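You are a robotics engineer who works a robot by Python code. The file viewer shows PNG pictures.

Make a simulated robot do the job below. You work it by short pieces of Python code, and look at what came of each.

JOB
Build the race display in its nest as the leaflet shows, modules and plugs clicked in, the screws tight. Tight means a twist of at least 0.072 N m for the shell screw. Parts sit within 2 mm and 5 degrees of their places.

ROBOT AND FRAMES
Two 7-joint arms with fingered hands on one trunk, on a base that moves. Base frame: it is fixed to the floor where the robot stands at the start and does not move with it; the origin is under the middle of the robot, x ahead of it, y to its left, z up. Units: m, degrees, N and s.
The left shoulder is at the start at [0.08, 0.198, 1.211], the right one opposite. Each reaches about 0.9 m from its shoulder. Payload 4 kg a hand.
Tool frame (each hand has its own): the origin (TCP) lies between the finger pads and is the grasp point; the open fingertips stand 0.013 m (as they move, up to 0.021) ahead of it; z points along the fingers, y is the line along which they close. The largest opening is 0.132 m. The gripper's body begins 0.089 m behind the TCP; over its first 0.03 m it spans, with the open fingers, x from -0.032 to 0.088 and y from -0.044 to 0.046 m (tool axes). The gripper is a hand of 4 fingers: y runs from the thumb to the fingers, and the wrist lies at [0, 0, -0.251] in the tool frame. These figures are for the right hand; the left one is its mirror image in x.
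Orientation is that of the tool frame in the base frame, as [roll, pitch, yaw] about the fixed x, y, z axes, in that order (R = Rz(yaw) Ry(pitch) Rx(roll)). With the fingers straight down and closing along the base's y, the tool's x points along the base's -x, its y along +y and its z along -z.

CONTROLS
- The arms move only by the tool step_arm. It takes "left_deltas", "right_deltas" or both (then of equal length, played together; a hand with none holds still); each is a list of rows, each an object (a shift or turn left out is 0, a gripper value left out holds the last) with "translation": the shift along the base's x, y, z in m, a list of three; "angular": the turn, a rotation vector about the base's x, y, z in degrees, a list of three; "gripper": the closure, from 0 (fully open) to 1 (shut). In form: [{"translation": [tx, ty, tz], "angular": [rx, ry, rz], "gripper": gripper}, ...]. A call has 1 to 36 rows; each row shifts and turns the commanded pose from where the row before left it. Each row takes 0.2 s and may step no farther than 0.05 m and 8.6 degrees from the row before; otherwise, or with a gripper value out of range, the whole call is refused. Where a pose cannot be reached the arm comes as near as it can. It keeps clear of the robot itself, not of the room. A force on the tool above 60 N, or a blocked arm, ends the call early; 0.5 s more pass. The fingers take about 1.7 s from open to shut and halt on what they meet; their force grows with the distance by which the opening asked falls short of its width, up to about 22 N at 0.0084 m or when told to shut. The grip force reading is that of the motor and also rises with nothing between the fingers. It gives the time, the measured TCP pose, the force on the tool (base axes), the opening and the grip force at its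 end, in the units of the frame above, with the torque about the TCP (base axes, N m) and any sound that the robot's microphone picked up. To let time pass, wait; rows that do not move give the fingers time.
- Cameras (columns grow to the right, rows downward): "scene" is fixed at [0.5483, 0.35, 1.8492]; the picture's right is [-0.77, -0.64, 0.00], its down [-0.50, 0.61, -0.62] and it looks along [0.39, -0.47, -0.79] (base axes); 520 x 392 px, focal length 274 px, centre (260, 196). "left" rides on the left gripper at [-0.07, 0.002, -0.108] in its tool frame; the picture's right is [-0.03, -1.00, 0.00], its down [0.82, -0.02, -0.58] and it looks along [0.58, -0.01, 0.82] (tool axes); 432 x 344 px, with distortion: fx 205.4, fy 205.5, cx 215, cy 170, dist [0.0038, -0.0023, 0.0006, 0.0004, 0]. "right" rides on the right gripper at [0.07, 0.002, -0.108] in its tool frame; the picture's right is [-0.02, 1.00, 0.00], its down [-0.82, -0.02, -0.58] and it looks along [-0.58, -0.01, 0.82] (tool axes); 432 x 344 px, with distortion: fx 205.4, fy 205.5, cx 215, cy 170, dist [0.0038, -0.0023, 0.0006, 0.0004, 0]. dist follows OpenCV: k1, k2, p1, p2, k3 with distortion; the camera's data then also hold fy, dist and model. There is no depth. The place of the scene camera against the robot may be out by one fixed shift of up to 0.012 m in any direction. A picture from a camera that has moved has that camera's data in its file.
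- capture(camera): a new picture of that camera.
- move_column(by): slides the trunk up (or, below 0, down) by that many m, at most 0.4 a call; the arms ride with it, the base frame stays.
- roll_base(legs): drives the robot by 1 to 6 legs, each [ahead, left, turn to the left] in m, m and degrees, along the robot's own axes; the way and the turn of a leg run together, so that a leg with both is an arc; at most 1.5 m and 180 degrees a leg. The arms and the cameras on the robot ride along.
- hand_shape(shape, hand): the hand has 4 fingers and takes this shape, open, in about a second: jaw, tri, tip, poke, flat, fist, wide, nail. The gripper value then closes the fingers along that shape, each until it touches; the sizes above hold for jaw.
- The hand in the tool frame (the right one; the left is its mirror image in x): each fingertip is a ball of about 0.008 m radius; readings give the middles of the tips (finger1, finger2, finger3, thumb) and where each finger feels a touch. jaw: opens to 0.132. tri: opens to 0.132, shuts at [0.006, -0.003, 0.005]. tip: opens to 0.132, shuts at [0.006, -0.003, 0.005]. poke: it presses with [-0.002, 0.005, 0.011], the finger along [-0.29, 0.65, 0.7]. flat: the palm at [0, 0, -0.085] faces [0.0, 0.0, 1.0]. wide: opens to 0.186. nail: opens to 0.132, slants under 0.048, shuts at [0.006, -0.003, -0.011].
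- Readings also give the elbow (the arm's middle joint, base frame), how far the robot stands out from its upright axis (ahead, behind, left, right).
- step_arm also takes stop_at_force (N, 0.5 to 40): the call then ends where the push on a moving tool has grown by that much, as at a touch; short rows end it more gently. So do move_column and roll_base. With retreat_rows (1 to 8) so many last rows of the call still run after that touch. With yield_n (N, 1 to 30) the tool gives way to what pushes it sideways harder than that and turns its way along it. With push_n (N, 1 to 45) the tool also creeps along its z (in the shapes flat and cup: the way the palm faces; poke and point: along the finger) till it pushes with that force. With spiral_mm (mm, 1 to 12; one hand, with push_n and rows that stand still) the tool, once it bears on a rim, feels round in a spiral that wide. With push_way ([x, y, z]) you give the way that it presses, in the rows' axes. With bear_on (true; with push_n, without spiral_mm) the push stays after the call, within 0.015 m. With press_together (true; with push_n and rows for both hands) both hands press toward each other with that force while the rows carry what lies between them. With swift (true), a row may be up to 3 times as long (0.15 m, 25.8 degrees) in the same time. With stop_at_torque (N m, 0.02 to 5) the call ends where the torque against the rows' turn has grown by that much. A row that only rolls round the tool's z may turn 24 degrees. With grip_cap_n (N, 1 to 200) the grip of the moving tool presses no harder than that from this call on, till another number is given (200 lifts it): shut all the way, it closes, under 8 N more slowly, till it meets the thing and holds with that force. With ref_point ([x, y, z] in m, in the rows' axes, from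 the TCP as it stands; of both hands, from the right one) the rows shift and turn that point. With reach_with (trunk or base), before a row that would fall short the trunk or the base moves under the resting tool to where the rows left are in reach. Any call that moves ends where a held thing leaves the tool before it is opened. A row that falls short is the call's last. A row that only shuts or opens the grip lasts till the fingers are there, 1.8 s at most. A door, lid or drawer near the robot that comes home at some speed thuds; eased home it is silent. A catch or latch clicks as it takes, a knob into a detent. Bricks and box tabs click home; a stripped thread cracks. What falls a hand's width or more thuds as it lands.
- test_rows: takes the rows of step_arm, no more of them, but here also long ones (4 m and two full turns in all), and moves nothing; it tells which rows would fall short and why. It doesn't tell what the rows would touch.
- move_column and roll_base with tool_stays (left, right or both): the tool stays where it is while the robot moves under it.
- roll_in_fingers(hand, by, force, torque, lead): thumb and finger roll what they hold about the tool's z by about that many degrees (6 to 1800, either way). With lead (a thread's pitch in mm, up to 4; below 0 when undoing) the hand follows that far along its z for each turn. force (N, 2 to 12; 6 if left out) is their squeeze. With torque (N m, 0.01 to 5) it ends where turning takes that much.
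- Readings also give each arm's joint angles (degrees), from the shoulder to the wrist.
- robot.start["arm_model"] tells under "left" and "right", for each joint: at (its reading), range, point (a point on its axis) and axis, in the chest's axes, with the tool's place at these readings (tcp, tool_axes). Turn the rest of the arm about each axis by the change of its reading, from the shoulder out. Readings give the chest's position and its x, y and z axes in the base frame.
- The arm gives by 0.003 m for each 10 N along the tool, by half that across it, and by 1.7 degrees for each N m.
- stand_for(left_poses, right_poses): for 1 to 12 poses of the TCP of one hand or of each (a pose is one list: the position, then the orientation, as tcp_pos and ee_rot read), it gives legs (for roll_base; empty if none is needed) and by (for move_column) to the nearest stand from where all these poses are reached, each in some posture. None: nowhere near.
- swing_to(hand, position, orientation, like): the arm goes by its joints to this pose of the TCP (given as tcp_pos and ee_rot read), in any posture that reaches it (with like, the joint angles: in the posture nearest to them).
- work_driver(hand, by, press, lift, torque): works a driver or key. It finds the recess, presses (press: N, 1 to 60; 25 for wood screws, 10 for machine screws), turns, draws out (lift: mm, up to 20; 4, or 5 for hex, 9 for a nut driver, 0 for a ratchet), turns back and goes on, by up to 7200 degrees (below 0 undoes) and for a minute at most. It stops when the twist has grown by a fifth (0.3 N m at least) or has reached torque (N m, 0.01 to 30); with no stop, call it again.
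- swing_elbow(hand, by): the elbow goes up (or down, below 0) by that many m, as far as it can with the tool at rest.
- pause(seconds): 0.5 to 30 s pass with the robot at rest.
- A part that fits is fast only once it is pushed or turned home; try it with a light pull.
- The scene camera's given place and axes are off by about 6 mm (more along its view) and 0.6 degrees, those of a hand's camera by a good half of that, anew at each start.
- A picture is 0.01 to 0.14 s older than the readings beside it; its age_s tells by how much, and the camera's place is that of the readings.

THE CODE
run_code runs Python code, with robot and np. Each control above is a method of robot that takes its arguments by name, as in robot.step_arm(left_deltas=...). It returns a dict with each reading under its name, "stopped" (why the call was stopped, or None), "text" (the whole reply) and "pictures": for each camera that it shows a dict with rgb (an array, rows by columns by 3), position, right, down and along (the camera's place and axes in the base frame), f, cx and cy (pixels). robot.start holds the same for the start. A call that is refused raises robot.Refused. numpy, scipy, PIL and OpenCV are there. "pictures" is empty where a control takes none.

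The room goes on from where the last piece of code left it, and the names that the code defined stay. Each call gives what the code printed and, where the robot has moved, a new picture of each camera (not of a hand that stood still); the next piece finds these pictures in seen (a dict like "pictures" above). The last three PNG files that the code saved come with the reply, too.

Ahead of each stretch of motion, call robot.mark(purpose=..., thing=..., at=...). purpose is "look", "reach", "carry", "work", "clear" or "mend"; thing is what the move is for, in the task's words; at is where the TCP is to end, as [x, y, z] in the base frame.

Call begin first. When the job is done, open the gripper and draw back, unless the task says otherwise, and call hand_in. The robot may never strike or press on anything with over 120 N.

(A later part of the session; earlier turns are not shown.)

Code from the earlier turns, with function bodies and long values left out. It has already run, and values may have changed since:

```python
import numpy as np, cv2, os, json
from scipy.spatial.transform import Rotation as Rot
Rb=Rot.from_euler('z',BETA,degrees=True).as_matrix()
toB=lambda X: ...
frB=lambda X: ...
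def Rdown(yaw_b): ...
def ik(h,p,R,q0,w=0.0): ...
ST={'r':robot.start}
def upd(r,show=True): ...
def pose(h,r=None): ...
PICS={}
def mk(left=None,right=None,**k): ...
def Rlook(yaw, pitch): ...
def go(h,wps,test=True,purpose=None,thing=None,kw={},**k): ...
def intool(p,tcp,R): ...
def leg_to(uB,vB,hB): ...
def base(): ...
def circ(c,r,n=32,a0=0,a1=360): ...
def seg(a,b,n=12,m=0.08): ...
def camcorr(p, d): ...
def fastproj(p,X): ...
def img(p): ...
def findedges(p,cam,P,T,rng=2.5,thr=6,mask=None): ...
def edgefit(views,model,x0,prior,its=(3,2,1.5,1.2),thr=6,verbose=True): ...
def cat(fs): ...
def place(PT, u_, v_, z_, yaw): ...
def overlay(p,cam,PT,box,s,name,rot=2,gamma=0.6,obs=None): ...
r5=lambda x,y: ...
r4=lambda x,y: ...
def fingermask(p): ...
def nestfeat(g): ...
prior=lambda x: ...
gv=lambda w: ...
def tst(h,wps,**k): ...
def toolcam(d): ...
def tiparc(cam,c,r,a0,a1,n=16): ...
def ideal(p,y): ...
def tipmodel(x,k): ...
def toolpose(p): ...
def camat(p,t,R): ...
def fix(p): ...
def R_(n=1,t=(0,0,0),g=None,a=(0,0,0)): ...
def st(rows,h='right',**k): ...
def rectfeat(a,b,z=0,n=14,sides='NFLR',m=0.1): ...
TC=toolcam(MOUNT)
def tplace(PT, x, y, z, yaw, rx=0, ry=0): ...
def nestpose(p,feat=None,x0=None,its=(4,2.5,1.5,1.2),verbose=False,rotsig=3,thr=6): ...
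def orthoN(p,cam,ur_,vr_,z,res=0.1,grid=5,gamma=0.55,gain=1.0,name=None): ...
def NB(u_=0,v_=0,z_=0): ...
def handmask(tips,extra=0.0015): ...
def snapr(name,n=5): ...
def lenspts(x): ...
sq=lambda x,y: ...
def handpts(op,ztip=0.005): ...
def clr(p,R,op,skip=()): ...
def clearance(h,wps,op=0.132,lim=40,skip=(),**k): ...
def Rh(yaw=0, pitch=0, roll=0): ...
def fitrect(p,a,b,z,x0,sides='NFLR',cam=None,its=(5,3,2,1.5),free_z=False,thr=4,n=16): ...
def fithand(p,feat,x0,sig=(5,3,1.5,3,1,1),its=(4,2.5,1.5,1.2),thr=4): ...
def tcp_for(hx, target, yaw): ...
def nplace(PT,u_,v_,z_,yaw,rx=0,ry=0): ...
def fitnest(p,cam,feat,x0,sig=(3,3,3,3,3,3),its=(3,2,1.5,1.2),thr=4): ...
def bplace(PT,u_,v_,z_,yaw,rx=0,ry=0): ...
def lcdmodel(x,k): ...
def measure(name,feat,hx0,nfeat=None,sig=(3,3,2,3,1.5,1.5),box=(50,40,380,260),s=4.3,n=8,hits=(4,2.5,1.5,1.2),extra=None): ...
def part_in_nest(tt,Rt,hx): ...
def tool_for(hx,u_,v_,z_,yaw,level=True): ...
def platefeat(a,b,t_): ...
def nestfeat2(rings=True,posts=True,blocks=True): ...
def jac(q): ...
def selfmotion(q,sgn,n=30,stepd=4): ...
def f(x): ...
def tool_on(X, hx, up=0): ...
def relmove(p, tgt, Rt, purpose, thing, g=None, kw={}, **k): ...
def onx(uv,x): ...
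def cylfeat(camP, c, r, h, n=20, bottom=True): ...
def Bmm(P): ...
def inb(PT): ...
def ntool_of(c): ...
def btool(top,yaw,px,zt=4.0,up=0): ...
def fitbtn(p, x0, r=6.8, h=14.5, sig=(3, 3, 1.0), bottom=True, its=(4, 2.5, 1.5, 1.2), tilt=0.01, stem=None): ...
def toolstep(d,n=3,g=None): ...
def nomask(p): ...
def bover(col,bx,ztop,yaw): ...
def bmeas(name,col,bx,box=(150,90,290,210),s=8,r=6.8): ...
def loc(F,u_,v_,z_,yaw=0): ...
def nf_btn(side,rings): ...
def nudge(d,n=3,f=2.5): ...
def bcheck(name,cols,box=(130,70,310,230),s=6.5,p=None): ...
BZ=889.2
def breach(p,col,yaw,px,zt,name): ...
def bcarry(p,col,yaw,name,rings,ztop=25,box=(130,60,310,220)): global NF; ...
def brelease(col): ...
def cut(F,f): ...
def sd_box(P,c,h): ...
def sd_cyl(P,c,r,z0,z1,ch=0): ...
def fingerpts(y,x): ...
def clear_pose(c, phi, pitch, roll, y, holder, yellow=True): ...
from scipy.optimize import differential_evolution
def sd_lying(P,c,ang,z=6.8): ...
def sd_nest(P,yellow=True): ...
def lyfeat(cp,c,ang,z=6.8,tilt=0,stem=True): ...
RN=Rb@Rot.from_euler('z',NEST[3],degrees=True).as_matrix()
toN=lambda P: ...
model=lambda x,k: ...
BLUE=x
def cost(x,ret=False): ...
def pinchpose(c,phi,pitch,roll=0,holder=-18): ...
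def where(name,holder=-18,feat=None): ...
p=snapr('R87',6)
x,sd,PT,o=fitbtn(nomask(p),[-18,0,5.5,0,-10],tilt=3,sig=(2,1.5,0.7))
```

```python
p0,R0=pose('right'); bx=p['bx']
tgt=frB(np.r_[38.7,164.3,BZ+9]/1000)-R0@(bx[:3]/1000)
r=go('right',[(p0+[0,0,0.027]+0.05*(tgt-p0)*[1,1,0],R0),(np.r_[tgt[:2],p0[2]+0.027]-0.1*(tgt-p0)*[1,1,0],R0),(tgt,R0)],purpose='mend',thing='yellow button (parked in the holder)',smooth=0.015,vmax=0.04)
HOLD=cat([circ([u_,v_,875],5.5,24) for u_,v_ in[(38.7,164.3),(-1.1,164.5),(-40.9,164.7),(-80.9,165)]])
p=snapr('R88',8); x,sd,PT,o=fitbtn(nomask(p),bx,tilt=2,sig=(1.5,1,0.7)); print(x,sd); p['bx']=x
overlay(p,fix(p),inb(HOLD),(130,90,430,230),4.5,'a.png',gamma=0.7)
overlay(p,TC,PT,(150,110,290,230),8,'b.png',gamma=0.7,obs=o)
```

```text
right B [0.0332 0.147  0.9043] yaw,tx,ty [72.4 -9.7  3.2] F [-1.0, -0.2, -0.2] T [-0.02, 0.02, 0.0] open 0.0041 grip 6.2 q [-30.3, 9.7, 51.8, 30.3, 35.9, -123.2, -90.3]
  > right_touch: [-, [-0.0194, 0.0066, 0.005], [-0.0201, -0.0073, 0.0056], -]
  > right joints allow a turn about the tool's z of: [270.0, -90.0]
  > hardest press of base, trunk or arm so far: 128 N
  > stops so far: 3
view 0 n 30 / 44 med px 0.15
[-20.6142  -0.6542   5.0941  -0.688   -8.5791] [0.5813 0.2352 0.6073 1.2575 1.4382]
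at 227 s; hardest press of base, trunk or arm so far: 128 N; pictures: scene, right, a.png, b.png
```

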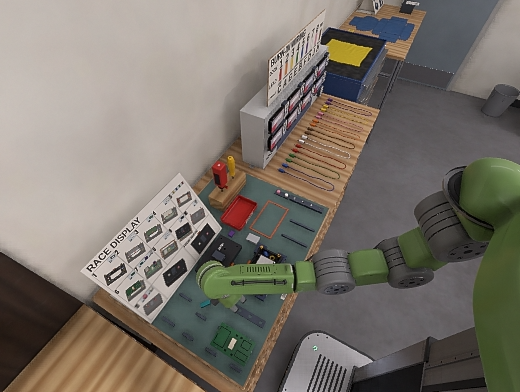

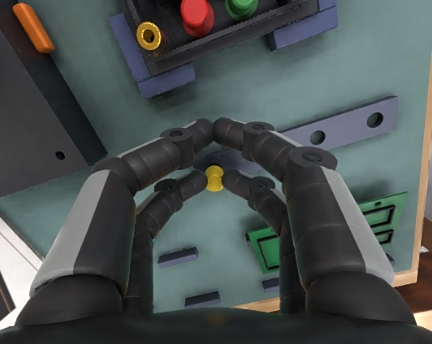

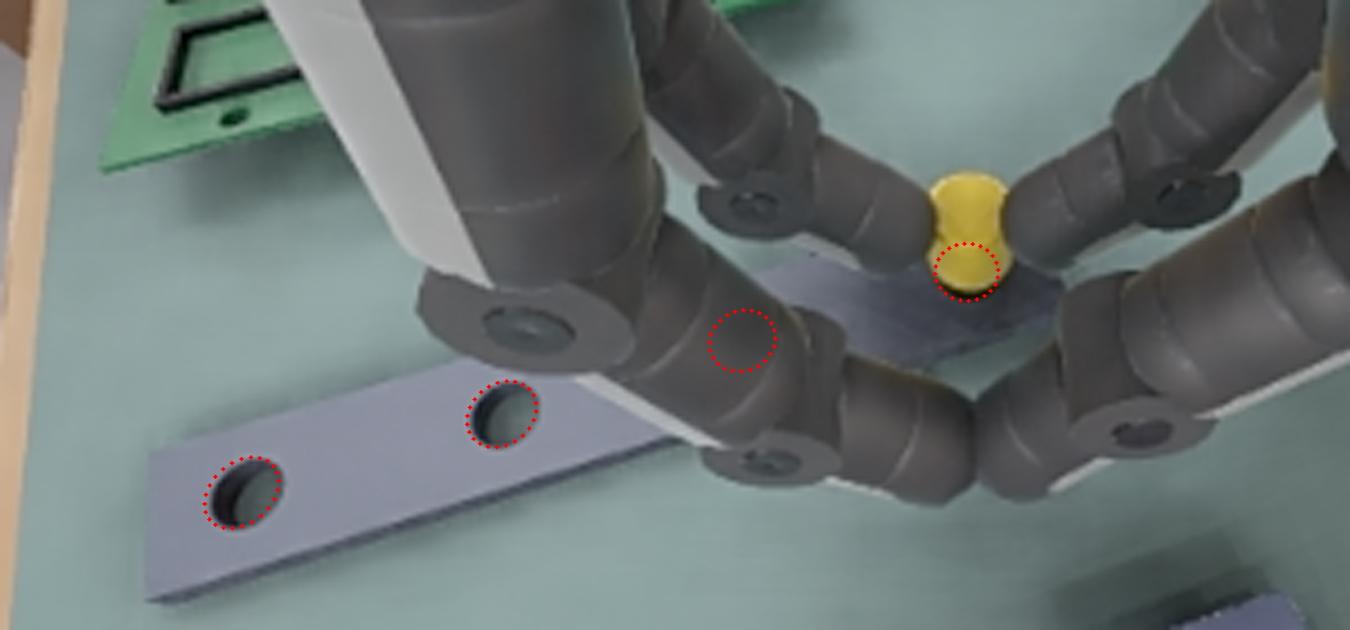

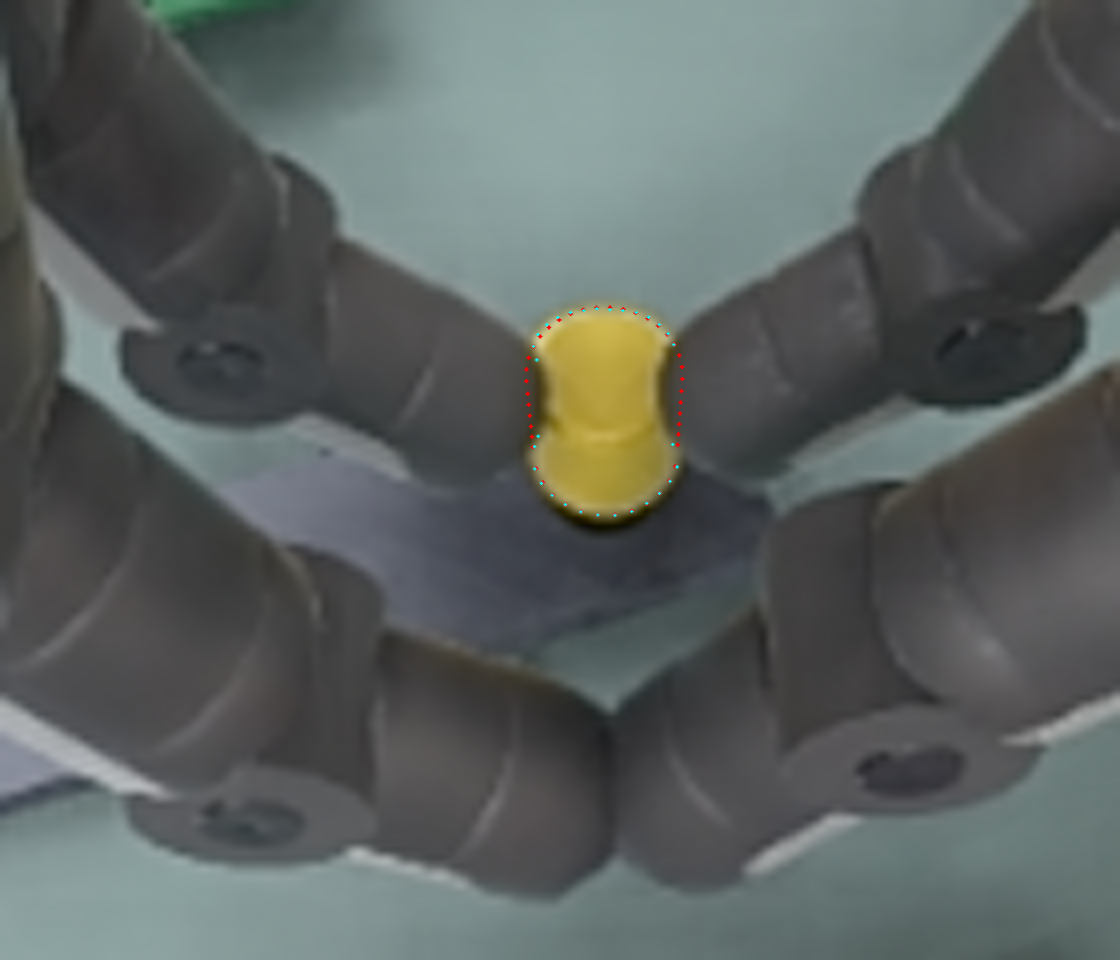

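```python
def bench2nest(F): return (inb(F)[0]-NB())@RN*1000,inb(F)[1]@RN
NFH=cat([cut(nestfeat2(rings=False),lambda P:P[:,1]>0),bench2nest(HOLD)])
def hmeas(p,hole,x,h=16):
    m=p['mask'].astype(np.uint8); HP=fitbtn(nomask(p),x,tilt=0.01,sig=(.01,.01,.01),its=(1,))[2]
    mm=np.zeros_like(m); cv2.fillPoly(mm,[cv2.convexHull(np.round(fastproj(TC,HP[0])).astype(np.int32))],1); mm=cv2.dilate(mm,np.ones((7,7),np.uint8))
    c,xx,sd2,o,PT=nestpose(dict(p,mask=(m|mm)>0),NFH,verbose=True); p['ncam']=c; tt,Rt=p['ntool']=ntool_of(c)
    M=np.diag([-1.,1,-1])@Rot.from_euler('xyz',[x[3],x[4],0],degrees=True).as_matrix()
    top=Bmm(tt+Rt@(x[:3]/1000)); foot=Bmm(tt+Rt@((x[:3]+M@[0,0,-h])/1000)); print('top',top.round(2),'foot',foot.round(2),'err',(foot[:2]-hole).round(2),sd2[:3].round(2))
    p['err']=foot[:2]-hole; p['top']=top; return p
p=hmeas(p,np.array([38.7,164.3]),p['bx'])
e=p['err']; r=nudge([-e[0],-e[1],BZ-0.5-p['top'][2]],f=2)
p=snapr('R89',8); x,sd,PT,o=fitbtn(nomask(p),PICS['R88']['bx'],tilt=2,sig=(1.5,1,0.7)); print(x); p['bx']=x
p=hmeas(p,np.array([38.7,164.3]),x)
overlay(p,TC,PT,(150,110,290,230),8,'b.png',gamma=0.7,obs=o)
```

```text
view 0 n 30 / 44 med px 0.15
view 0 n 99 / 192 med px 0.10
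top [ 39.49 164.86 896.54] foot [ 39.52 164.41 880.55] err [0.82 0.11] [0.32 0.35 0.23]
right B [0.0324 0.1465 0.8977] yaw,tx,ty [72.5 -9.6  3. ] F [0.4, -0.1, 1.3] T [0.06, -0.01, -0.02] open 0.0041 grip 5.9 q [-30.3, 9.8, 50.6, 30.6, 35.1, -121.6, -91.1]
  > right_touch: [-, [-0.0201, 0.0068, 0.0052], [-0.019, -0.0069, 0.0052], -]
  > right joints allow a turn about the tool's z of: [270.0, -90.0]
  > hardest press of base, trunk or arm so far: 128 N
  > stops so far: 3
  tips [[0.0184, 0.0062, 0.0038], [-0.0182, 0.0115, 0.0051], [-0.018, -0.014, 0.0044], [0.0176, -0.0064, 0.0038]]
view 0 n 28 / 44 med px 0.09
[-21.0141  -0.562    4.9804  -0.6379  -8.3204]
view 0 n 30 / 44 med px 0.10
view 0 n 96 / 192 med px 0.13
top [ 39.06 165.32 889.15] foot [ 39.08 164.86 873.16] err [0.38 0.56] [0.29 0.33 0.21]
at 228 s; hardest press of base, trunk or arm so far: 128 N; pictures: scene, right, b.png
```

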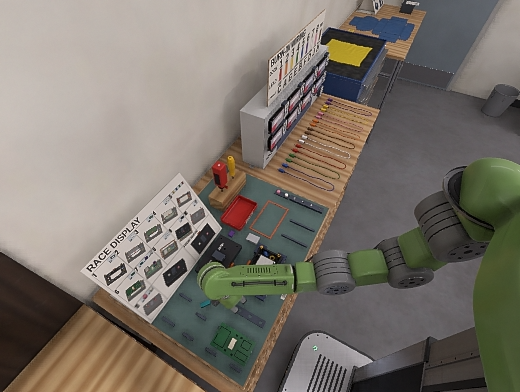

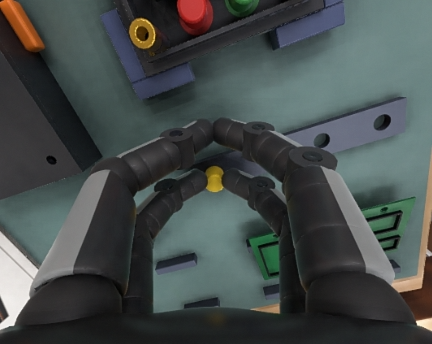

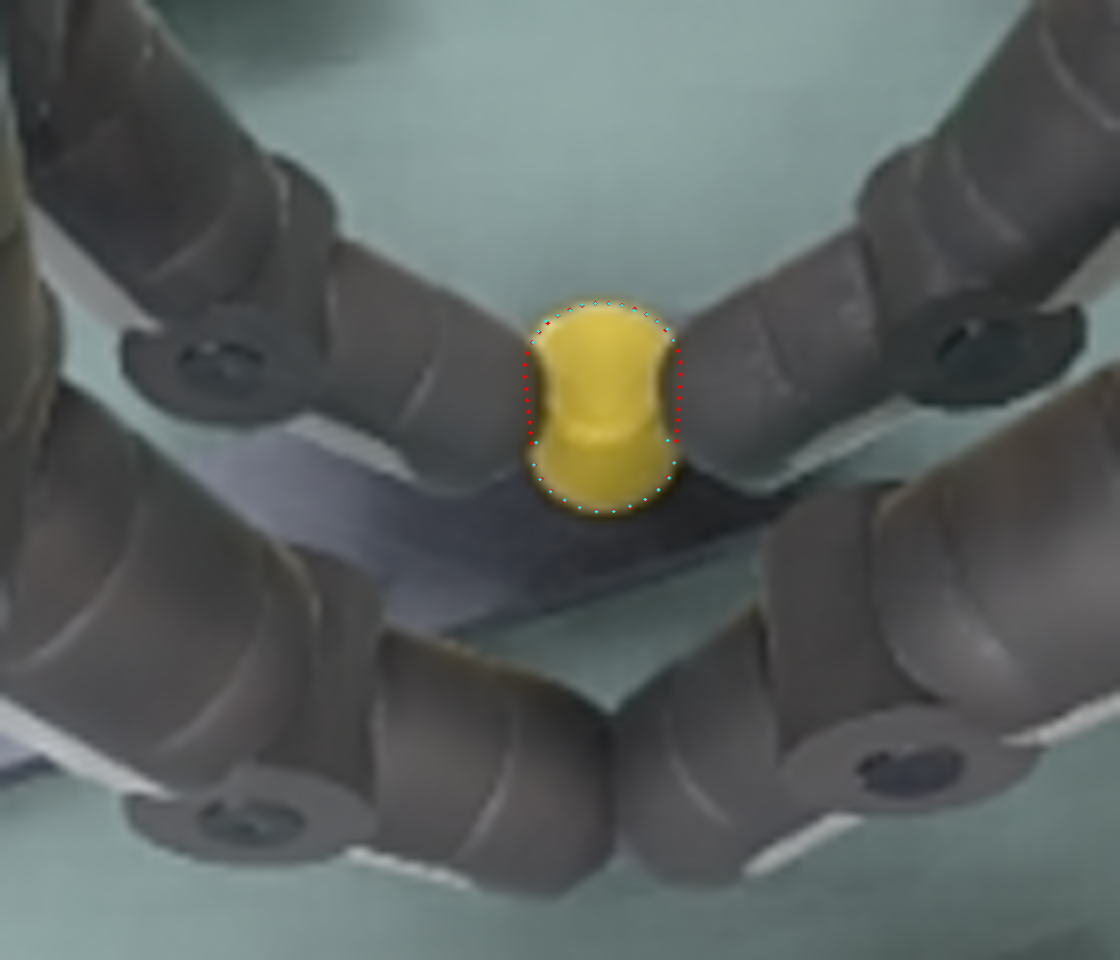

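```python
def opento(w,tries=4,chk=True):
    for i in range(tries):
        r=upd(robot.step_arm(right_deltas=R_(1 if i==0 else 2,g=gv(w))))
        T=np.array(r['right_fingertips']); a=T[0,1]-T[3,1]-0.016; b=T[1,1]-T[2,1]-0.016
        print('pairs open %.1f %.1f'%(a*1000,b*1000),'touch',r.get('right_touch'))
        if min(a,b)>w-0.0035 or not chk: break
    return r
robot.mark(purpose='mend',thing='yellow button (parked in the holder)',at=[float(x) for x in pose('right')[0]])
opento(0.022)
EX=[]
def bluecl(c,phi,pitch,y):
    Rl=clear_pose(np.array(c,float),phi,pitch,0,y,-18,False)[1]; A=np.r_[fingerpts(y,-18),fingerpts(y,18)]; P=(A[:,:3]-[-18,0,5])@Rl.T+c
    return (sd_lying(P,BLUE[:2],BLUE[2])-A[:,3]).min()
for phi,pit in[(0,25),(0,32),(4,25),(4,32),(8,28),(0,38)]:
    print(phi,pit,[(round(clear_pose(np.array(c,float),phi,pit,0,19,-18,False)[0],1),round(bluecl(np.array(c,float),phi,pit,19),1)) for c in[(9,-63,24),(9,-63,20),(9,-63,17),(9,-64,15),(6,-64,14),(3,-64.5,12),(0,-65,10),(0,-65,9),(0,-66,9)]])
```

```text
pairs open 22.3 23.0 touch None
0 25 [(np.float64(-3.5), np.float64(6.3)), (np.float64(-3.5), np.float64(3.3)), (np.float64(-3.5), np.float64(1.3)), (np.float64(-4.5), np.float64(0.0)), (np.float64(-3.5), np.float64(-3.0)), (np.float64(-2.9), np.float64(-6.6)), (np.float64(-2.3), np.float64(-9.4)), (np.float64(-2.3), np.float64(-9.4)), (np.float64(-3.3), np.float64(-8.7))]
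0 32 [(np.float64(-3.0), np.float64(6.3)), (np.float64(-3.0), np.float64(3.3)), (np.float64(-3.0), np.float64(1.3)), (np.float64(-3.9), np.float64(0.0)), (np.float64(-2.6), np.float64(-3.0)), (np.float64(-1.8), np.float64(-6.6)), (np.float64(-0.9), np.float64(-9.4)), (np.float64(-0.9), np.float64(-9.4)), (np.float64(-1.9), np.float64(-8.7))]
4 25 [(np.float64(-1.9), np.float64(6.6)), (np.float64(-1.9), np.float64(3.5)), (np.float64(-1.9), np.float64(1.5)), (np.float64(-2.8), np.float64(0.2)), (np.float64(-1.6), np.float64(-2.8)), (np.float64(-3.2), np.float64(-6.3)), (np.float64(-4.6), np.float64(-9.6)), (np.float64(-4.6), np.float64(-10.1)), (np.float64(-5.6), np.float64(-9.7))]
4 32 [(np.float64(-1.6), np.float64(6.6)), (np.float64(-1.6), np.float64(3.5)), (np.float64(-1.6), np.float64(1.5)), (np.float64(-2.5), np.float64(0.2)), (np.float64(-1.0), np.float64(-2.8)), (np.float64(-1.6), np.float64(-6.3)), (np.float64(-3.2), np.float64(-9.6)), (np.float64(-3.2), np.float64(-10.1)), (np.float64(-4.1), np.float64(-9.7))]
8 28 [(np.float64(-0.3), np.float64(6.8)), (np.float64(-0.3), np.float64(3.8)), (np.float64(-0.3), np.float64(1.8)), (np.float64(-1.2), np.float64(0.4)), (np.float64(-2.9), np.float64(-2.4)), (np.float64(-4.9), np.float64(-5.7)), (np.float64(-6.3), np.float64(-8.9)), (np.float64(-6.3), np.float64(-9.4)), (np.float64(-7.3), np.float64(-10.0))]
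0 38 [(np.float64(-2.8), np.float64(6.3)), (np.float64(-2.8), np.float64(3.3)), (np.float64(-2.8), np.float64(1.3)), (np.float64(-3.6), np.float64(0.0)), (np.float64(-2.2), np.float64(-3.0)), (np.float64(-1.1), np.float64(-6.6)), (np.float64(-1.5), np.float64(-9.4)), (np.float64(-2.1), np.float64(-9.4)), (np.float64(-1.3), np.float64(-8.7))]
at 229 s; hardest press of base, trunk or arm so far: 128 N; pictures: scene, right
```

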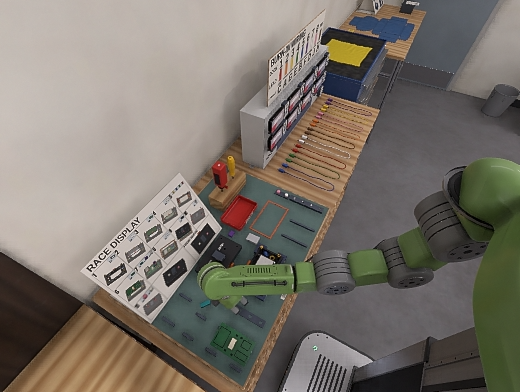

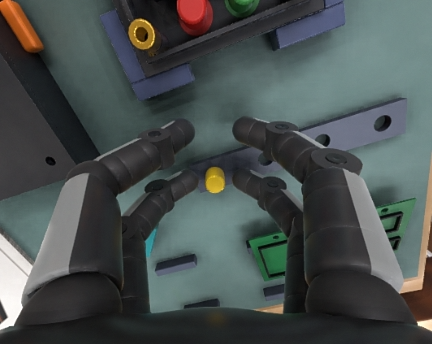

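```python
y0=17.0
for pit in(25,30,35):
    print('pitch',pit)
    for ub in(28,26,23,20,18,17):
        best=None
        for phi in(-2,0,2,4,6,9,12,15):
            d=np.array([np.cos(np.radians(phi)),np.sin(np.radians(phi)),0])
            for vb in np.arange(-67,-58.9,1.0):
                for z in np.arange(8.5,19,0.5):
                    c=np.array([ub,vb,z])-y0*d
                    if best is not None and z>=best[0]: break
                    cl=clear_pose(c,phi,pit,0,y0,-18,False)[0]
                    if cl>0.2: best=(z,phi,vb,c.round(1).tolist(),round(cl,1),round(bluecl(c,phi,pit,y0),1)); break
        print('  ',ub,best)
```

```text
pitch 25
   28 None
   26 (np.float64(17.5), 4, np.float64(-60.0), [9.0, -61.2, 17.5], np.float64(0.3), np.float64(1.1))
   23 (np.float64(15.5), 2, np.float64(-61.0), [6.0, -61.6, 15.5], np.float64(0.2), np.float64(-2.3))
   20 (np.float64(14.0), 2, np.float64(-62.0), [3.0, -62.6, 14.0], np.float64(0.2), np.float64(-5.4))
   18 (np.float64(14.0), 0, np.float64(-62.0), [1.0, -62.0, 14.0], np.float64(0.4), np.float64(-6.3))
   17 (np.float64(14.0), 0, np.float64(-62.0), [0.0, -62.0, 14.0], np.float64(0.4), np.float64(-6.6))
pitch 30
   28 None
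   26 (np.float64(17.5), 0, np.float64(-60.0), [9.0, -60.0, 17.5], np.float64(0.3), np.float64(1.1))
   23 (np.float64(15.0), 4, np.float64(-62.0), [6.0, -63.2, 15.0], np.float64(0.2), np.float64(-3.2))
   20 (np.float64(13.5), 2, np.float64(-63.0), [3.0, -63.6, 13.5], np.float64(0.3), np.float64(-6.2))
   18 (np.float64(13.0), 0, np.float64(-63.0), [1.0, -63.0, 13.0], np.float64(0.2), np.float64(-7.5))
   17 (np.float64(13.0), 0, np.float64(-63.0), [0.0, -63.0, 13.0], np.float64(0.2), np.float64(-7.8))
pitch 35
   28 None
   26 (np.float64(17.0), 9, np.float64(-61.0), [9.2, -63.7, 17.0], np.float64(0.3), np.float64(0.4))
   23 (np.float64(15.5), 2, np.float64(-62.0), [6.0, -62.6, 15.5], np.float64(0.2), np.float64(-2.8))
   20 (np.float64(14.0), 0, np.float64(-63.0), [3.0, -63.0, 14.0], np.float64(0.2), np.float64(-5.8))
   18 (np.float64(13.0), 0, np.float64(-64.0), [1.0, -64.0, 13.0], np.float64(0.3), np.float64(-7.8))
   17 (np.float64(13.0), 0, np.float64(-64.0), [0.0, -64.0, 13.0], np.float64(0.3), np.float64(-8.1))
at 229 s; hardest press of base, trunk or arm so far: 128 N; pictures: none, as the robot has not moved
```

```python
def fingerpts(y,x):
    out=[]
    yd=np.interp(y,[6,13,19.5,32,47],[26,30.5,34.7,44,55]); yp=np.interp(y,[6,19.5,47],[42,45,53])
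    for s in(1,-1):
        J=np.array([[x,s*y,5,8],[x,s*(y*0.4+yd*0.6),-5.2,8],[x,s*yd,-12,9],[x,s*yp,-41,10]])
        for (a,b),n_ in zip(zip(J[:-1],J[1:]),(6,4,8)):
            for w in np.linspace(0,1,n_): out.append(a*(1-w)+b*w)
    return np.array(out)
def cost(x,ret=False,ubf=None):
    ub,vb,z,phi,pitch,roll=x; c=np.array([ub if ubf is None else ubf,vb,z]); dz=(z-6.8)*np.cos(np.radians(roll))
    cl=min(clear_pose(c,phi,pitch,roll,15.8,-18,False)[0],clear_pose(c,phi,pitch,roll,13,-18,False)[0])
    w=np.degrees(np.arcsin(min(dz/14.8,1)))
    return (round(w,1),round(cl,2)) if ret else w+30*max(0,-cl)+0.03*abs(roll)
for ubf in(0,3,6,9):
    s_=differential_evolution(cost,[(0,1),(-68,-60),(7,20),(-10,20),(10,50),(-25,10)],args=(False,ubf),seed=1,maxiter=50,popsize=10,tol=0.01,polish=False)
    print(ubf,s_.x.round(1),cost(s_.x,True,ubf))
```

```text
0 [  0.4 -64.4   8.3   0.   27.1   0. ] (np.float64(5.9), np.float64(-0.0))
3 [  0.2 -63.9   8.7   0.6  25.7  -2.2] (np.float64(7.2), np.float64(0.05))
6 [  0.6 -64.1   9.1   1.   26.9  -4.3] (np.float64(8.8), np.float64(0.02))
9 [  0.8 -63.4  10.1   1.9  24.2  -8.3] (np.float64(12.7), np.float64(0.0))
at 229 s; hardest press of base, trunk or arm so far: 128 N; pictures: none, as the robot has not moved
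```

```python
for c in[(9.5,-61.5,30),(9.5,-61.5,22),(9.3,-62,17),(8.5,-62.5,15),(5.5,-63.3,13),(2,-64,10.5),(1.5,-64.2,9.2)]:
    print(c,round(clear_pose(np.array(c,float),1.5,27,-2,17,-18,False)[0],1),round(bluecl(np.array(c,float),1.5,27,17),1))
t,R=pinchpose([9,-61.5,25],1.5,27,-2)
p=PICS['R89']; t0,R0=p['ntool']
r=go('right',[(t0+[0,0,0.02],R0),(t0+[0,0,0.05]+0.25*(t-t0)*[1,1,0],R0,gv(0.018)),(t+[0,0,0.028],R),(t,R)],purpose='mend',thing='fallen blue button',start=(t0,R0),smooth=0.015)
NF=nf_btn(0,['yellow'])
p=where('R90'); overlay(p,p['ncam'],p['PT'],(130,100,310,250),6.5,'a.png',obs=p['o'])
```

```text
(9.5, -61.5, 30) -0.0 11.1
(9.5, -61.5, 22) -0.2 4.3
(9.3, -62, 17) -0.5 0.4
(8.5, -62.5, 15) -0.5 -1.6
(5.5, -63.3, 13) 0.2 -5.2
(2, -64, 10.5) -0.9 -9.2
(1.5, -64.2, 9.2) -1.2 -10.4
right B [ 0.0136 -0.0707  0.9147] yaw,tx,ty [ 92.9 -27.   -2.8] F [-0.5, 0.6, 0.8] T [-0.02, -0.01, -0.01] open 0.0187 grip 0.2 q [-15.4, -16.3, 59.1, 55.8, 18.2, -127.9, -126.0]
  > right_touch: [-, -, [-0.013, -0.0246, 0.0049], -]
  > right joints allow a turn about the tool's z of: [300.0, -50.0]
  > hardest press of base, trunk or arm so far: 128 N
  > stops so far: 3
view 0 n 52 / 284 med px 0.12
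tips in nest [[-8.6, -63.5, 24.3], [26.0, -61.6, 26.1]] mid [  8.71 -62.51  25.19] sd [0.48 0.43 0.49]
at 232 s; hardest press of base, trunk or arm so far: 128 N; pictures: scene, right, a.png
```

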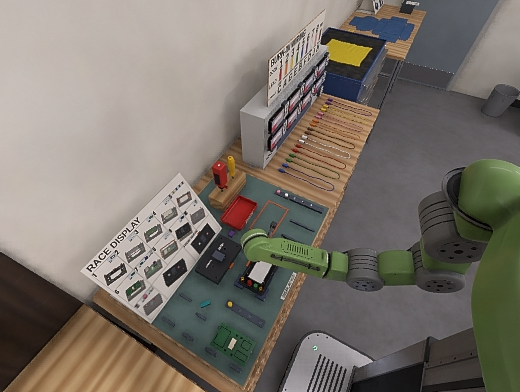

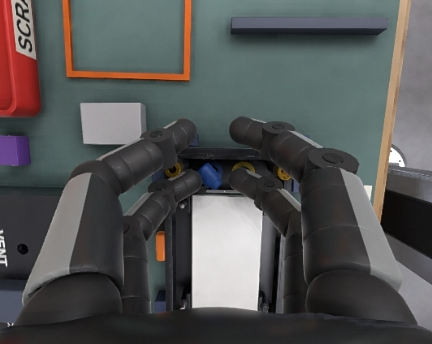

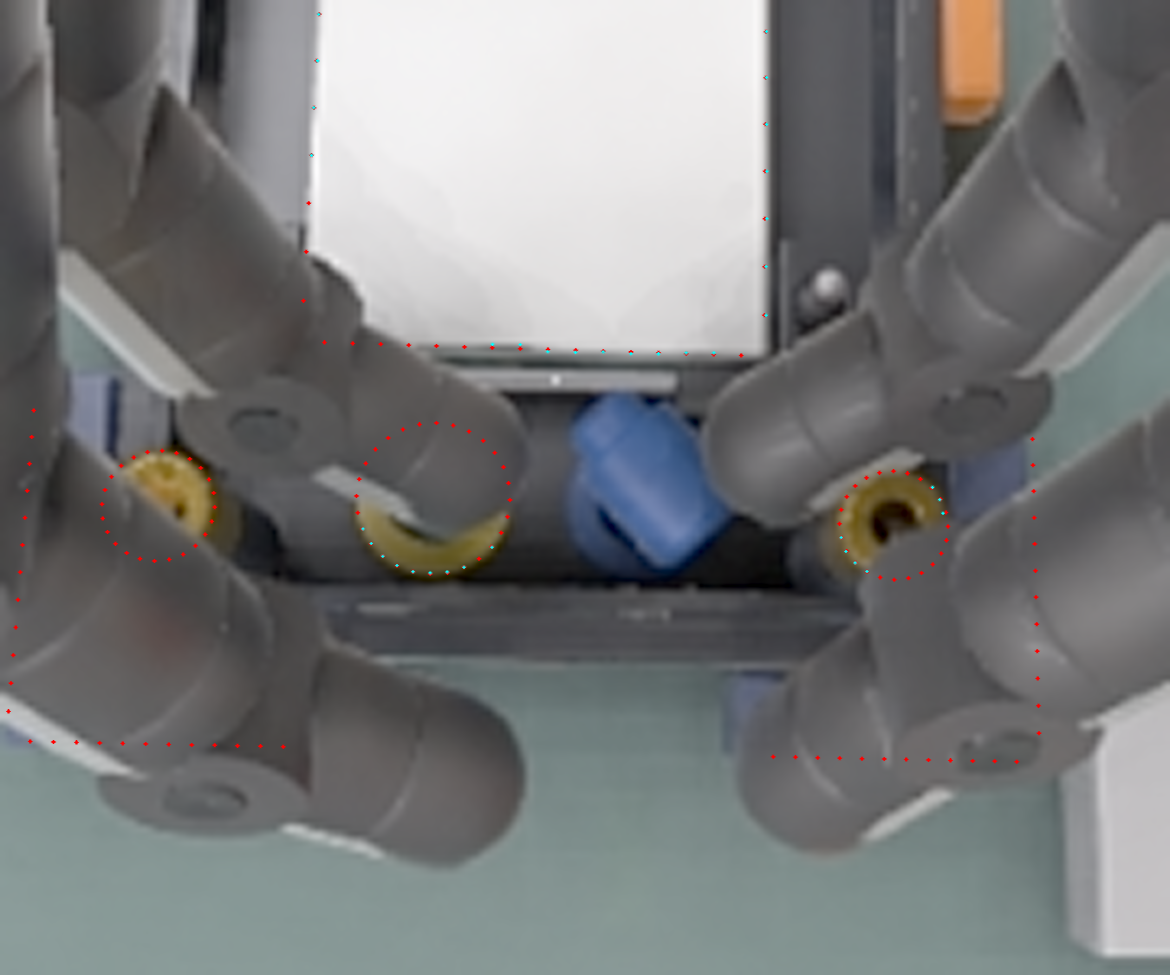

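```python
def npath(p,pts,f=4,step=2.5):
    cur=np.array(p['mid']); rows=[]
    for q in pts:
        d=np.array(q,float)-cur; n=int(np.ceil(np.linalg.norm(d)/step)); rows+=R_(n,d/n/1000); cur=np.array(q,float)
    return st(rows,stop_at_force=f)
r=npath(p,[(8.8,-62,17),(7.8,-62.5,15.2),(4.5,-63.3,13.2)],step=3)
p=where('R91'); overlay(p,p['ncam'],p['PT'],(150,120,290,230),8,'a.png',obs=p['o'])
```

```text
right B [ 0.0077 -0.0704  0.9043] yaw,tx,ty [ 92.8 -27.   -2.9] F [-0.4, -0.4, 0.5] T [0.02, -0.01, 0.02] open 0.0188 grip 0.1 q [-15.5, -16.7, 57.7, 56.0, 16.9, -125.5, -126.6]
  > right_touch: [-, -, [-0.0244, -0.023, -0.0003], -]
  > right joints allow a turn about the tool's z of: [300.0, -40.0]
  > hardest press of base, trunk or arm so far: 128 N
  > stops so far: 3
  tips [[0.0179, 0.0171, 0.005], [-0.0182, 0.0173, 0.0057], [-0.018, -0.0174, 0.0048], [0.0185, -0.0167, 0.0043]]
view 0 n 42 / 284 med px 0.07
tips in nest [[-12.6, -63.8, 11.1], [22.0, -62.0, 13.0]] mid [  4.74 -62.89  12.05] sd [0.44 0.41 0.47]
at 233 s; hardest press of base, trunk or arm so far: 128 N; pictures: scene, right, a.png
```

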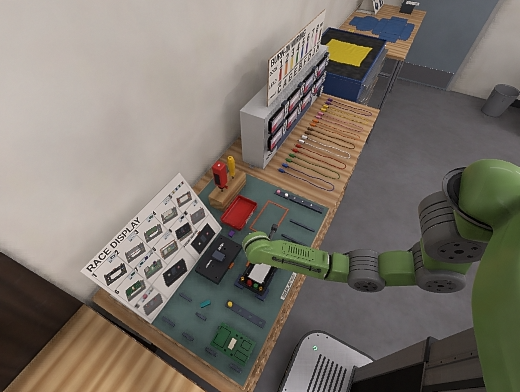

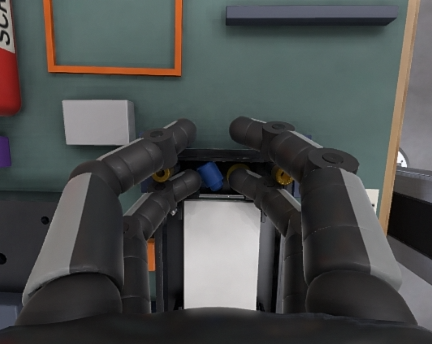

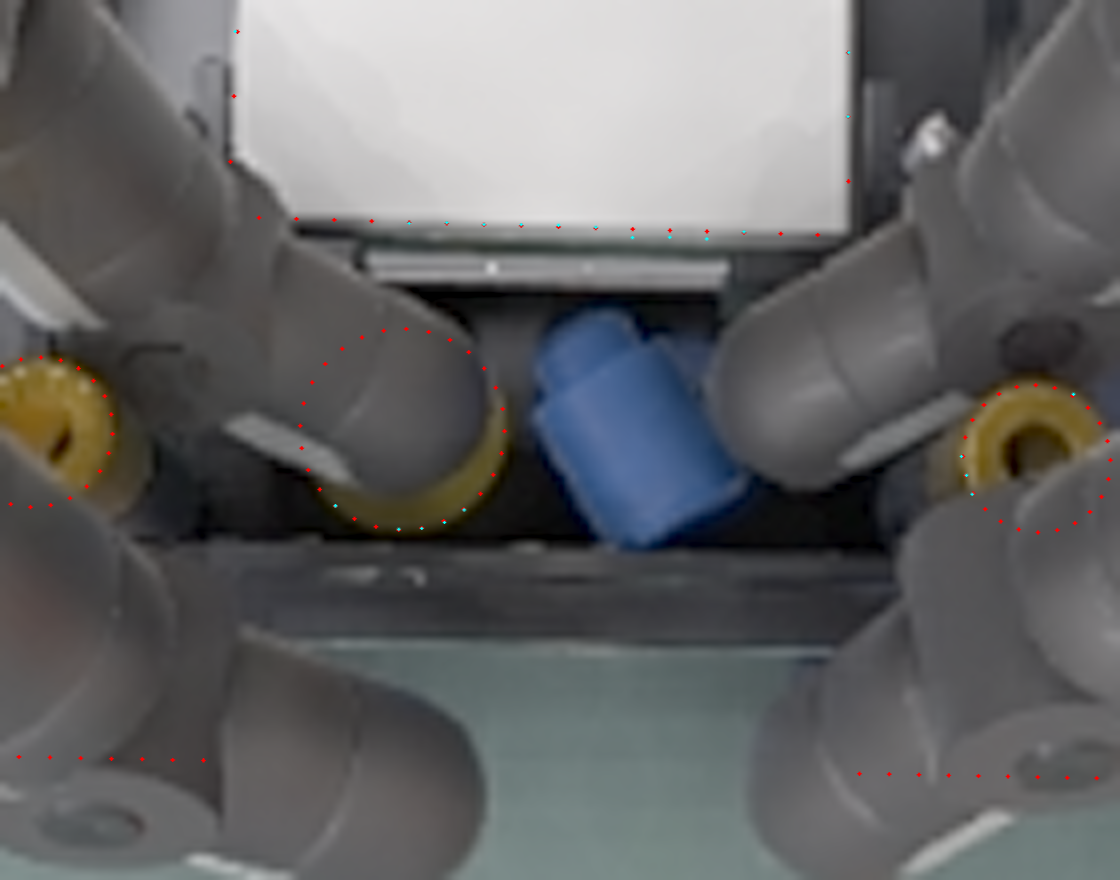

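```python
r=npath(p,[(2.8,-64.4,11),(1.3,-65.0,9.9)],step=1.5,f=3)
p=where('R92'); overlay(p,p['ncam'],p['PT'],(150,120,290,230),8,'a.png',obs=p['o'])
```

```text
right B [ 0.0041 -0.0716  0.9023] yaw,tx,ty [ 92.7 -27.   -2.8] F [1.2, 1.8, 0.6] T [0.03, -0.02, -0.11] open 0.0188 grip 0.1 q [-15.4, -17.7, 58.0, 56.7, 16.9, -125.4, -126.6]
  > right_touch: [-, [-0.012, 0.036, -0.0048], [-0.0246, -0.0241, -0.0013], -]
  > right joints allow a turn about the tool's z of: [300.0, -40.0]
  > hardest press of base, trunk or arm so far: 128 N
  > stops so far: 3
  tips [[0.0179, 0.0171, 0.005], [-0.0174, 0.0157, 0.0054], [-0.018, -0.0174, 0.0048], [0.0185, -0.0167, 0.0043]]
view 0 n 41 / 284 med px 0.14
tips in nest [[-13.7, -64.0, 10.8], [19.3, -61.7, 12.0]] mid [  2.78 -62.87  11.44] sd [0.45 0.42 0.49]
at 235 s; hardest press of base, trunk or arm so far: 128 N; pictures: scene, right, a.png
```

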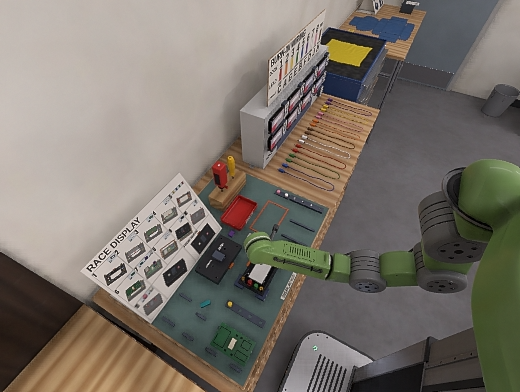

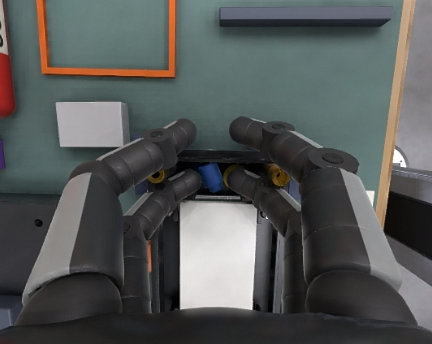

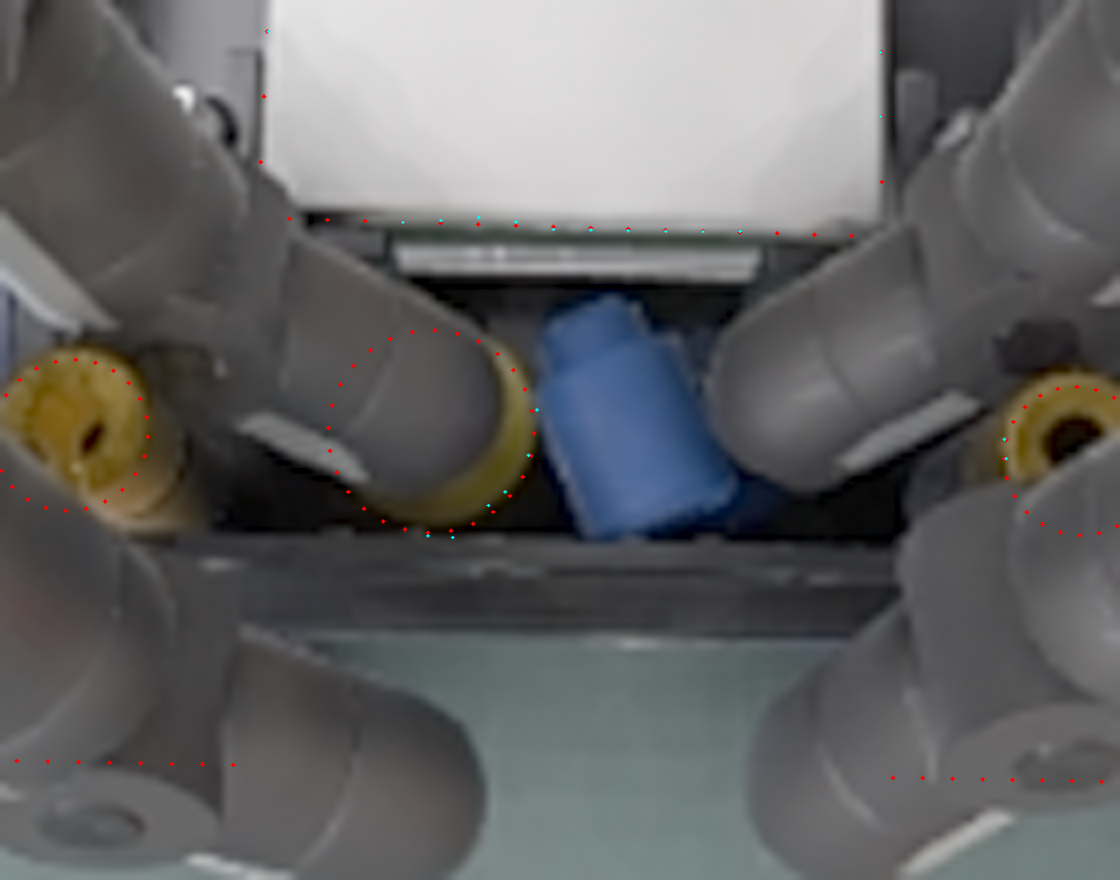

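```python
r=st(R_(2,g=gv(0.0140)))
p=where('R93'); overlay(p,p['ncam'],p['PT'],(150,120,290,230),8,'a.png',obs=p['o'])
```

```text
right B [ 0.0038 -0.0719  0.9018] yaw,tx,ty [ 92.7 -27.   -2.8] F [0.3, 2.2, 0.2] T [0.0, 0.01, -0.12] open 0.0136 grip 0.1 q [-15.3, -17.7, 57.9, 56.7, 16.9, -125.3, -126.7]
  > left_mean force: [0.11, 0.03, 0.01]
  > right_mean force: [0.44, 0.9, 0.74]
  > right_touch: [-, [-0.0122, 0.0353, -0.0045], [-0.026, -0.0239, -0.0023], -]
  > right joints allow a turn about the tool's z of: [300.0, -40.0]
  > hardest press of base, trunk or arm so far: 128 N
  > stops so far: 3
  tips [[0.0172, 0.0155, 0.0041], [-0.0183, 0.0149, 0.0058], [-0.018, -0.0157, 0.006], [0.0179, -0.0151, 0.0067]]
view 0 n 37 / 284 med px 0.13
tips in nest [[-13.1, -63.6, 9.7], [17.5, -62.6, 10.5]] mid [  2.2  -63.08  10.14] sd [0.45 0.42 0.5 ]
at 237 s; hardest press of base, trunk or arm so far: 128 N; pictures: scene, right, a.png
```

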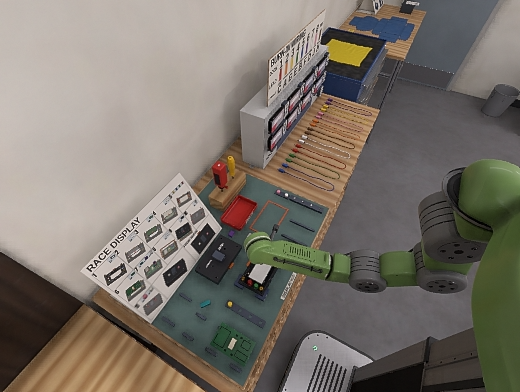

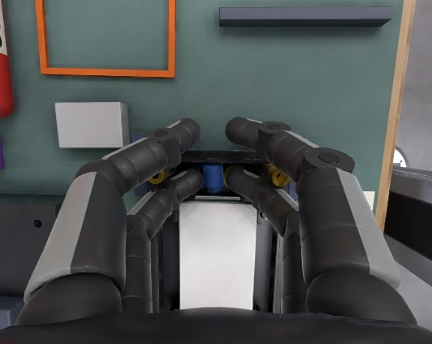

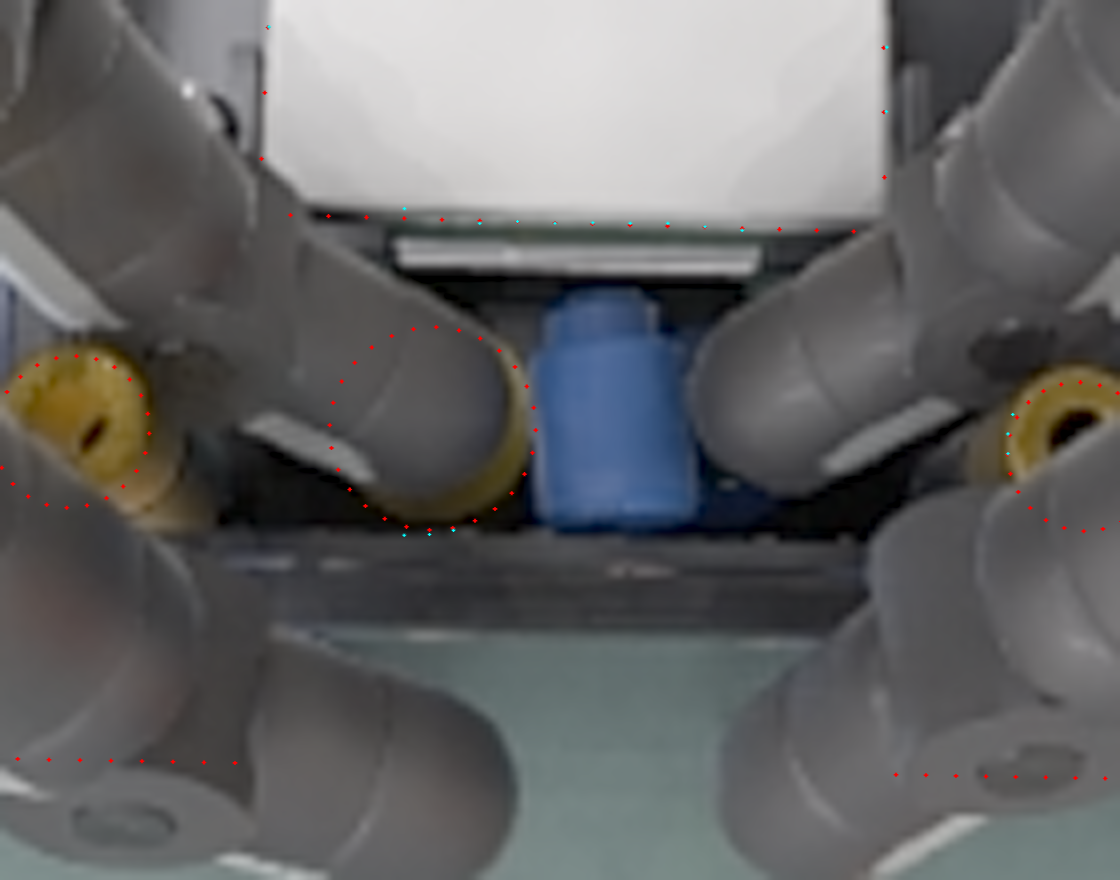

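```python
r=st(R_(1,g=1.0),grip_cap_n=6)
r=st(R_(1,(0.0003,0.0006,0.003))+R_(1,(0,0.001,0.008))+R_(1,(0,0.0005,0.012))+R_(1,(0,0,0.007)))
p=where('R94'); overlay(p,p['ncam'],p['PT'],(150,120,290,230),8,'a.png',obs=p['o'])
# feasibility of the regrip pose
def leanpose(c,yaw,lean,holder=-18):
    # lean>0: top of the hand leans away from the camera's side
    R=Rlook(yaw,-lean); return np.array(c)-R@np.array([holder,0,5])/1000,R
for spot in[(-0.005,-0.125),(0.02,-0.13)]:
    t,R=leanpose(frB([*spot,0.878]),-88,66); print(toB(t),np.round(Rb.T@R[:,2],2),np.round(Rb.T@R[:,0],2))
    rows=mk(right=[(frB([*spot,0.95]),Rdown(90)),(frB([*spot,0.95]),Rdown(0)),(frB([*spot,0.94]),Rdown(-88)),(t,R)],wmax=8.4,ease=False); print(len(rows['right_deltas']))
    C=np.array(ST['r']['chest axes']).T; c0=np.array(ST['r']['chest position'])
    for q0 in([30,0,40,50,60,-120,10],[30,0,40,50,-60,120,10]): print(ik('right',C.T@(t-c0),C.T@R,np.array(q0,float)))
```

```text
right B [ 0.0033 -0.0737  0.9   ] yaw,tx,ty [ 92.7 -27.   -2.7] F [-0.1, 1.2, 0.8] T [0.02, -0.01, -0.06] open 0.0013 grip 5.8 q [-15.4, -17.9, 57.9, 56.9, 16.8, -125.3, -126.8]
  > left_mean force: [0.16, 0.1, -0.14]
  > right_mean force: [0.44, 1.57, 1.11]
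  > right_touch: [-, [-0.0202, 0.0062, 0.0069], [-0.0192, -0.0077, 0.0062], -]
  > right joints allow a turn about the tool's z of: [300.0, -40.0]
  > hardest press of base, trunk or arm so far: 128 N
  > stops so far: 3
  tips [[0.018, 0.0067, 0.0042], [-0.0177, 0.0124, 0.0052], [-0.0181, -0.0126, 0.0051], [0.0177, -0.0052, 0.0048]]
right B [ 0.0038 -0.0718  0.9308] yaw,tx,ty [ 92.8 -27.   -2.9] F [-0.4, 0.5, -0.2] T [-0.03, 0.01, 0.0] open 0.0014 grip 5.7 q [-15.7, -19.3, 62.4, 57.6, 20.1, -131.0, -124.8]
  > right_touch: [-, [-0.0198, 0.0073, 0.0068], [-0.0189, -0.0077, 0.0061], -]
  > right joints allow a turn about the tool's z of: [300.0, -50.0]
  > hardest press of base, trunk or arm so far: 128 N
  > stops so far: 3
  tips [[0.018, 0.0067, 0.0042], [-0.0177, 0.0124, 0.0052], [-0.0181, -0.0126, 0.0051], [0.0177, -0.0052, 0.0048]]
view 0 n 56 / 284 med px 0.14
tips in nest [[-10.7, -63.4, 40.5], [14.2, -61.8, 41.1]] mid [  1.73 -62.58  40.81] sd [0.54 0.6  0.55]
[-0.0051 -0.1222  0.8965] [-0.03  0.91 -0.41] [-0.01  0.41  0.91]
33
(array([  36.5501,   24.5445,   19.4734,   24.6435,  110.4944, -147.523 ,   21.9166]), np.float64(0.0012892704618054438), np.float64(16.477039949659968))
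(array([  34.9743,   66.8338,  -26.    ,    2.    , -164.    ,  112.4136,   86.6346]), np.float64(48.68819490589362), np.float64(4.440892098500626e-16))
[ 0.0199 -0.1272  0.8965] [-0.03  0.91 -0.41] [-0.01  0.41  0.91]
33
(array([  35.3242,   40.0137,    0.5896,   24.6498,  105.1887, -141.0455,   14.8133]), np.float64(0.0008627686414870793), np.float64(22.649804724325325))
(array([  34.3014,   68.6504,  -26.    ,    2.    , -164.    ,  112.0244,   88.4735]), np.float64(39.903598704194486), np.float64(4.440892098500626e-16))
at 239 s; hardest press of base, trunk or arm so far: 128 N; pictures: scene, right, a.png
```

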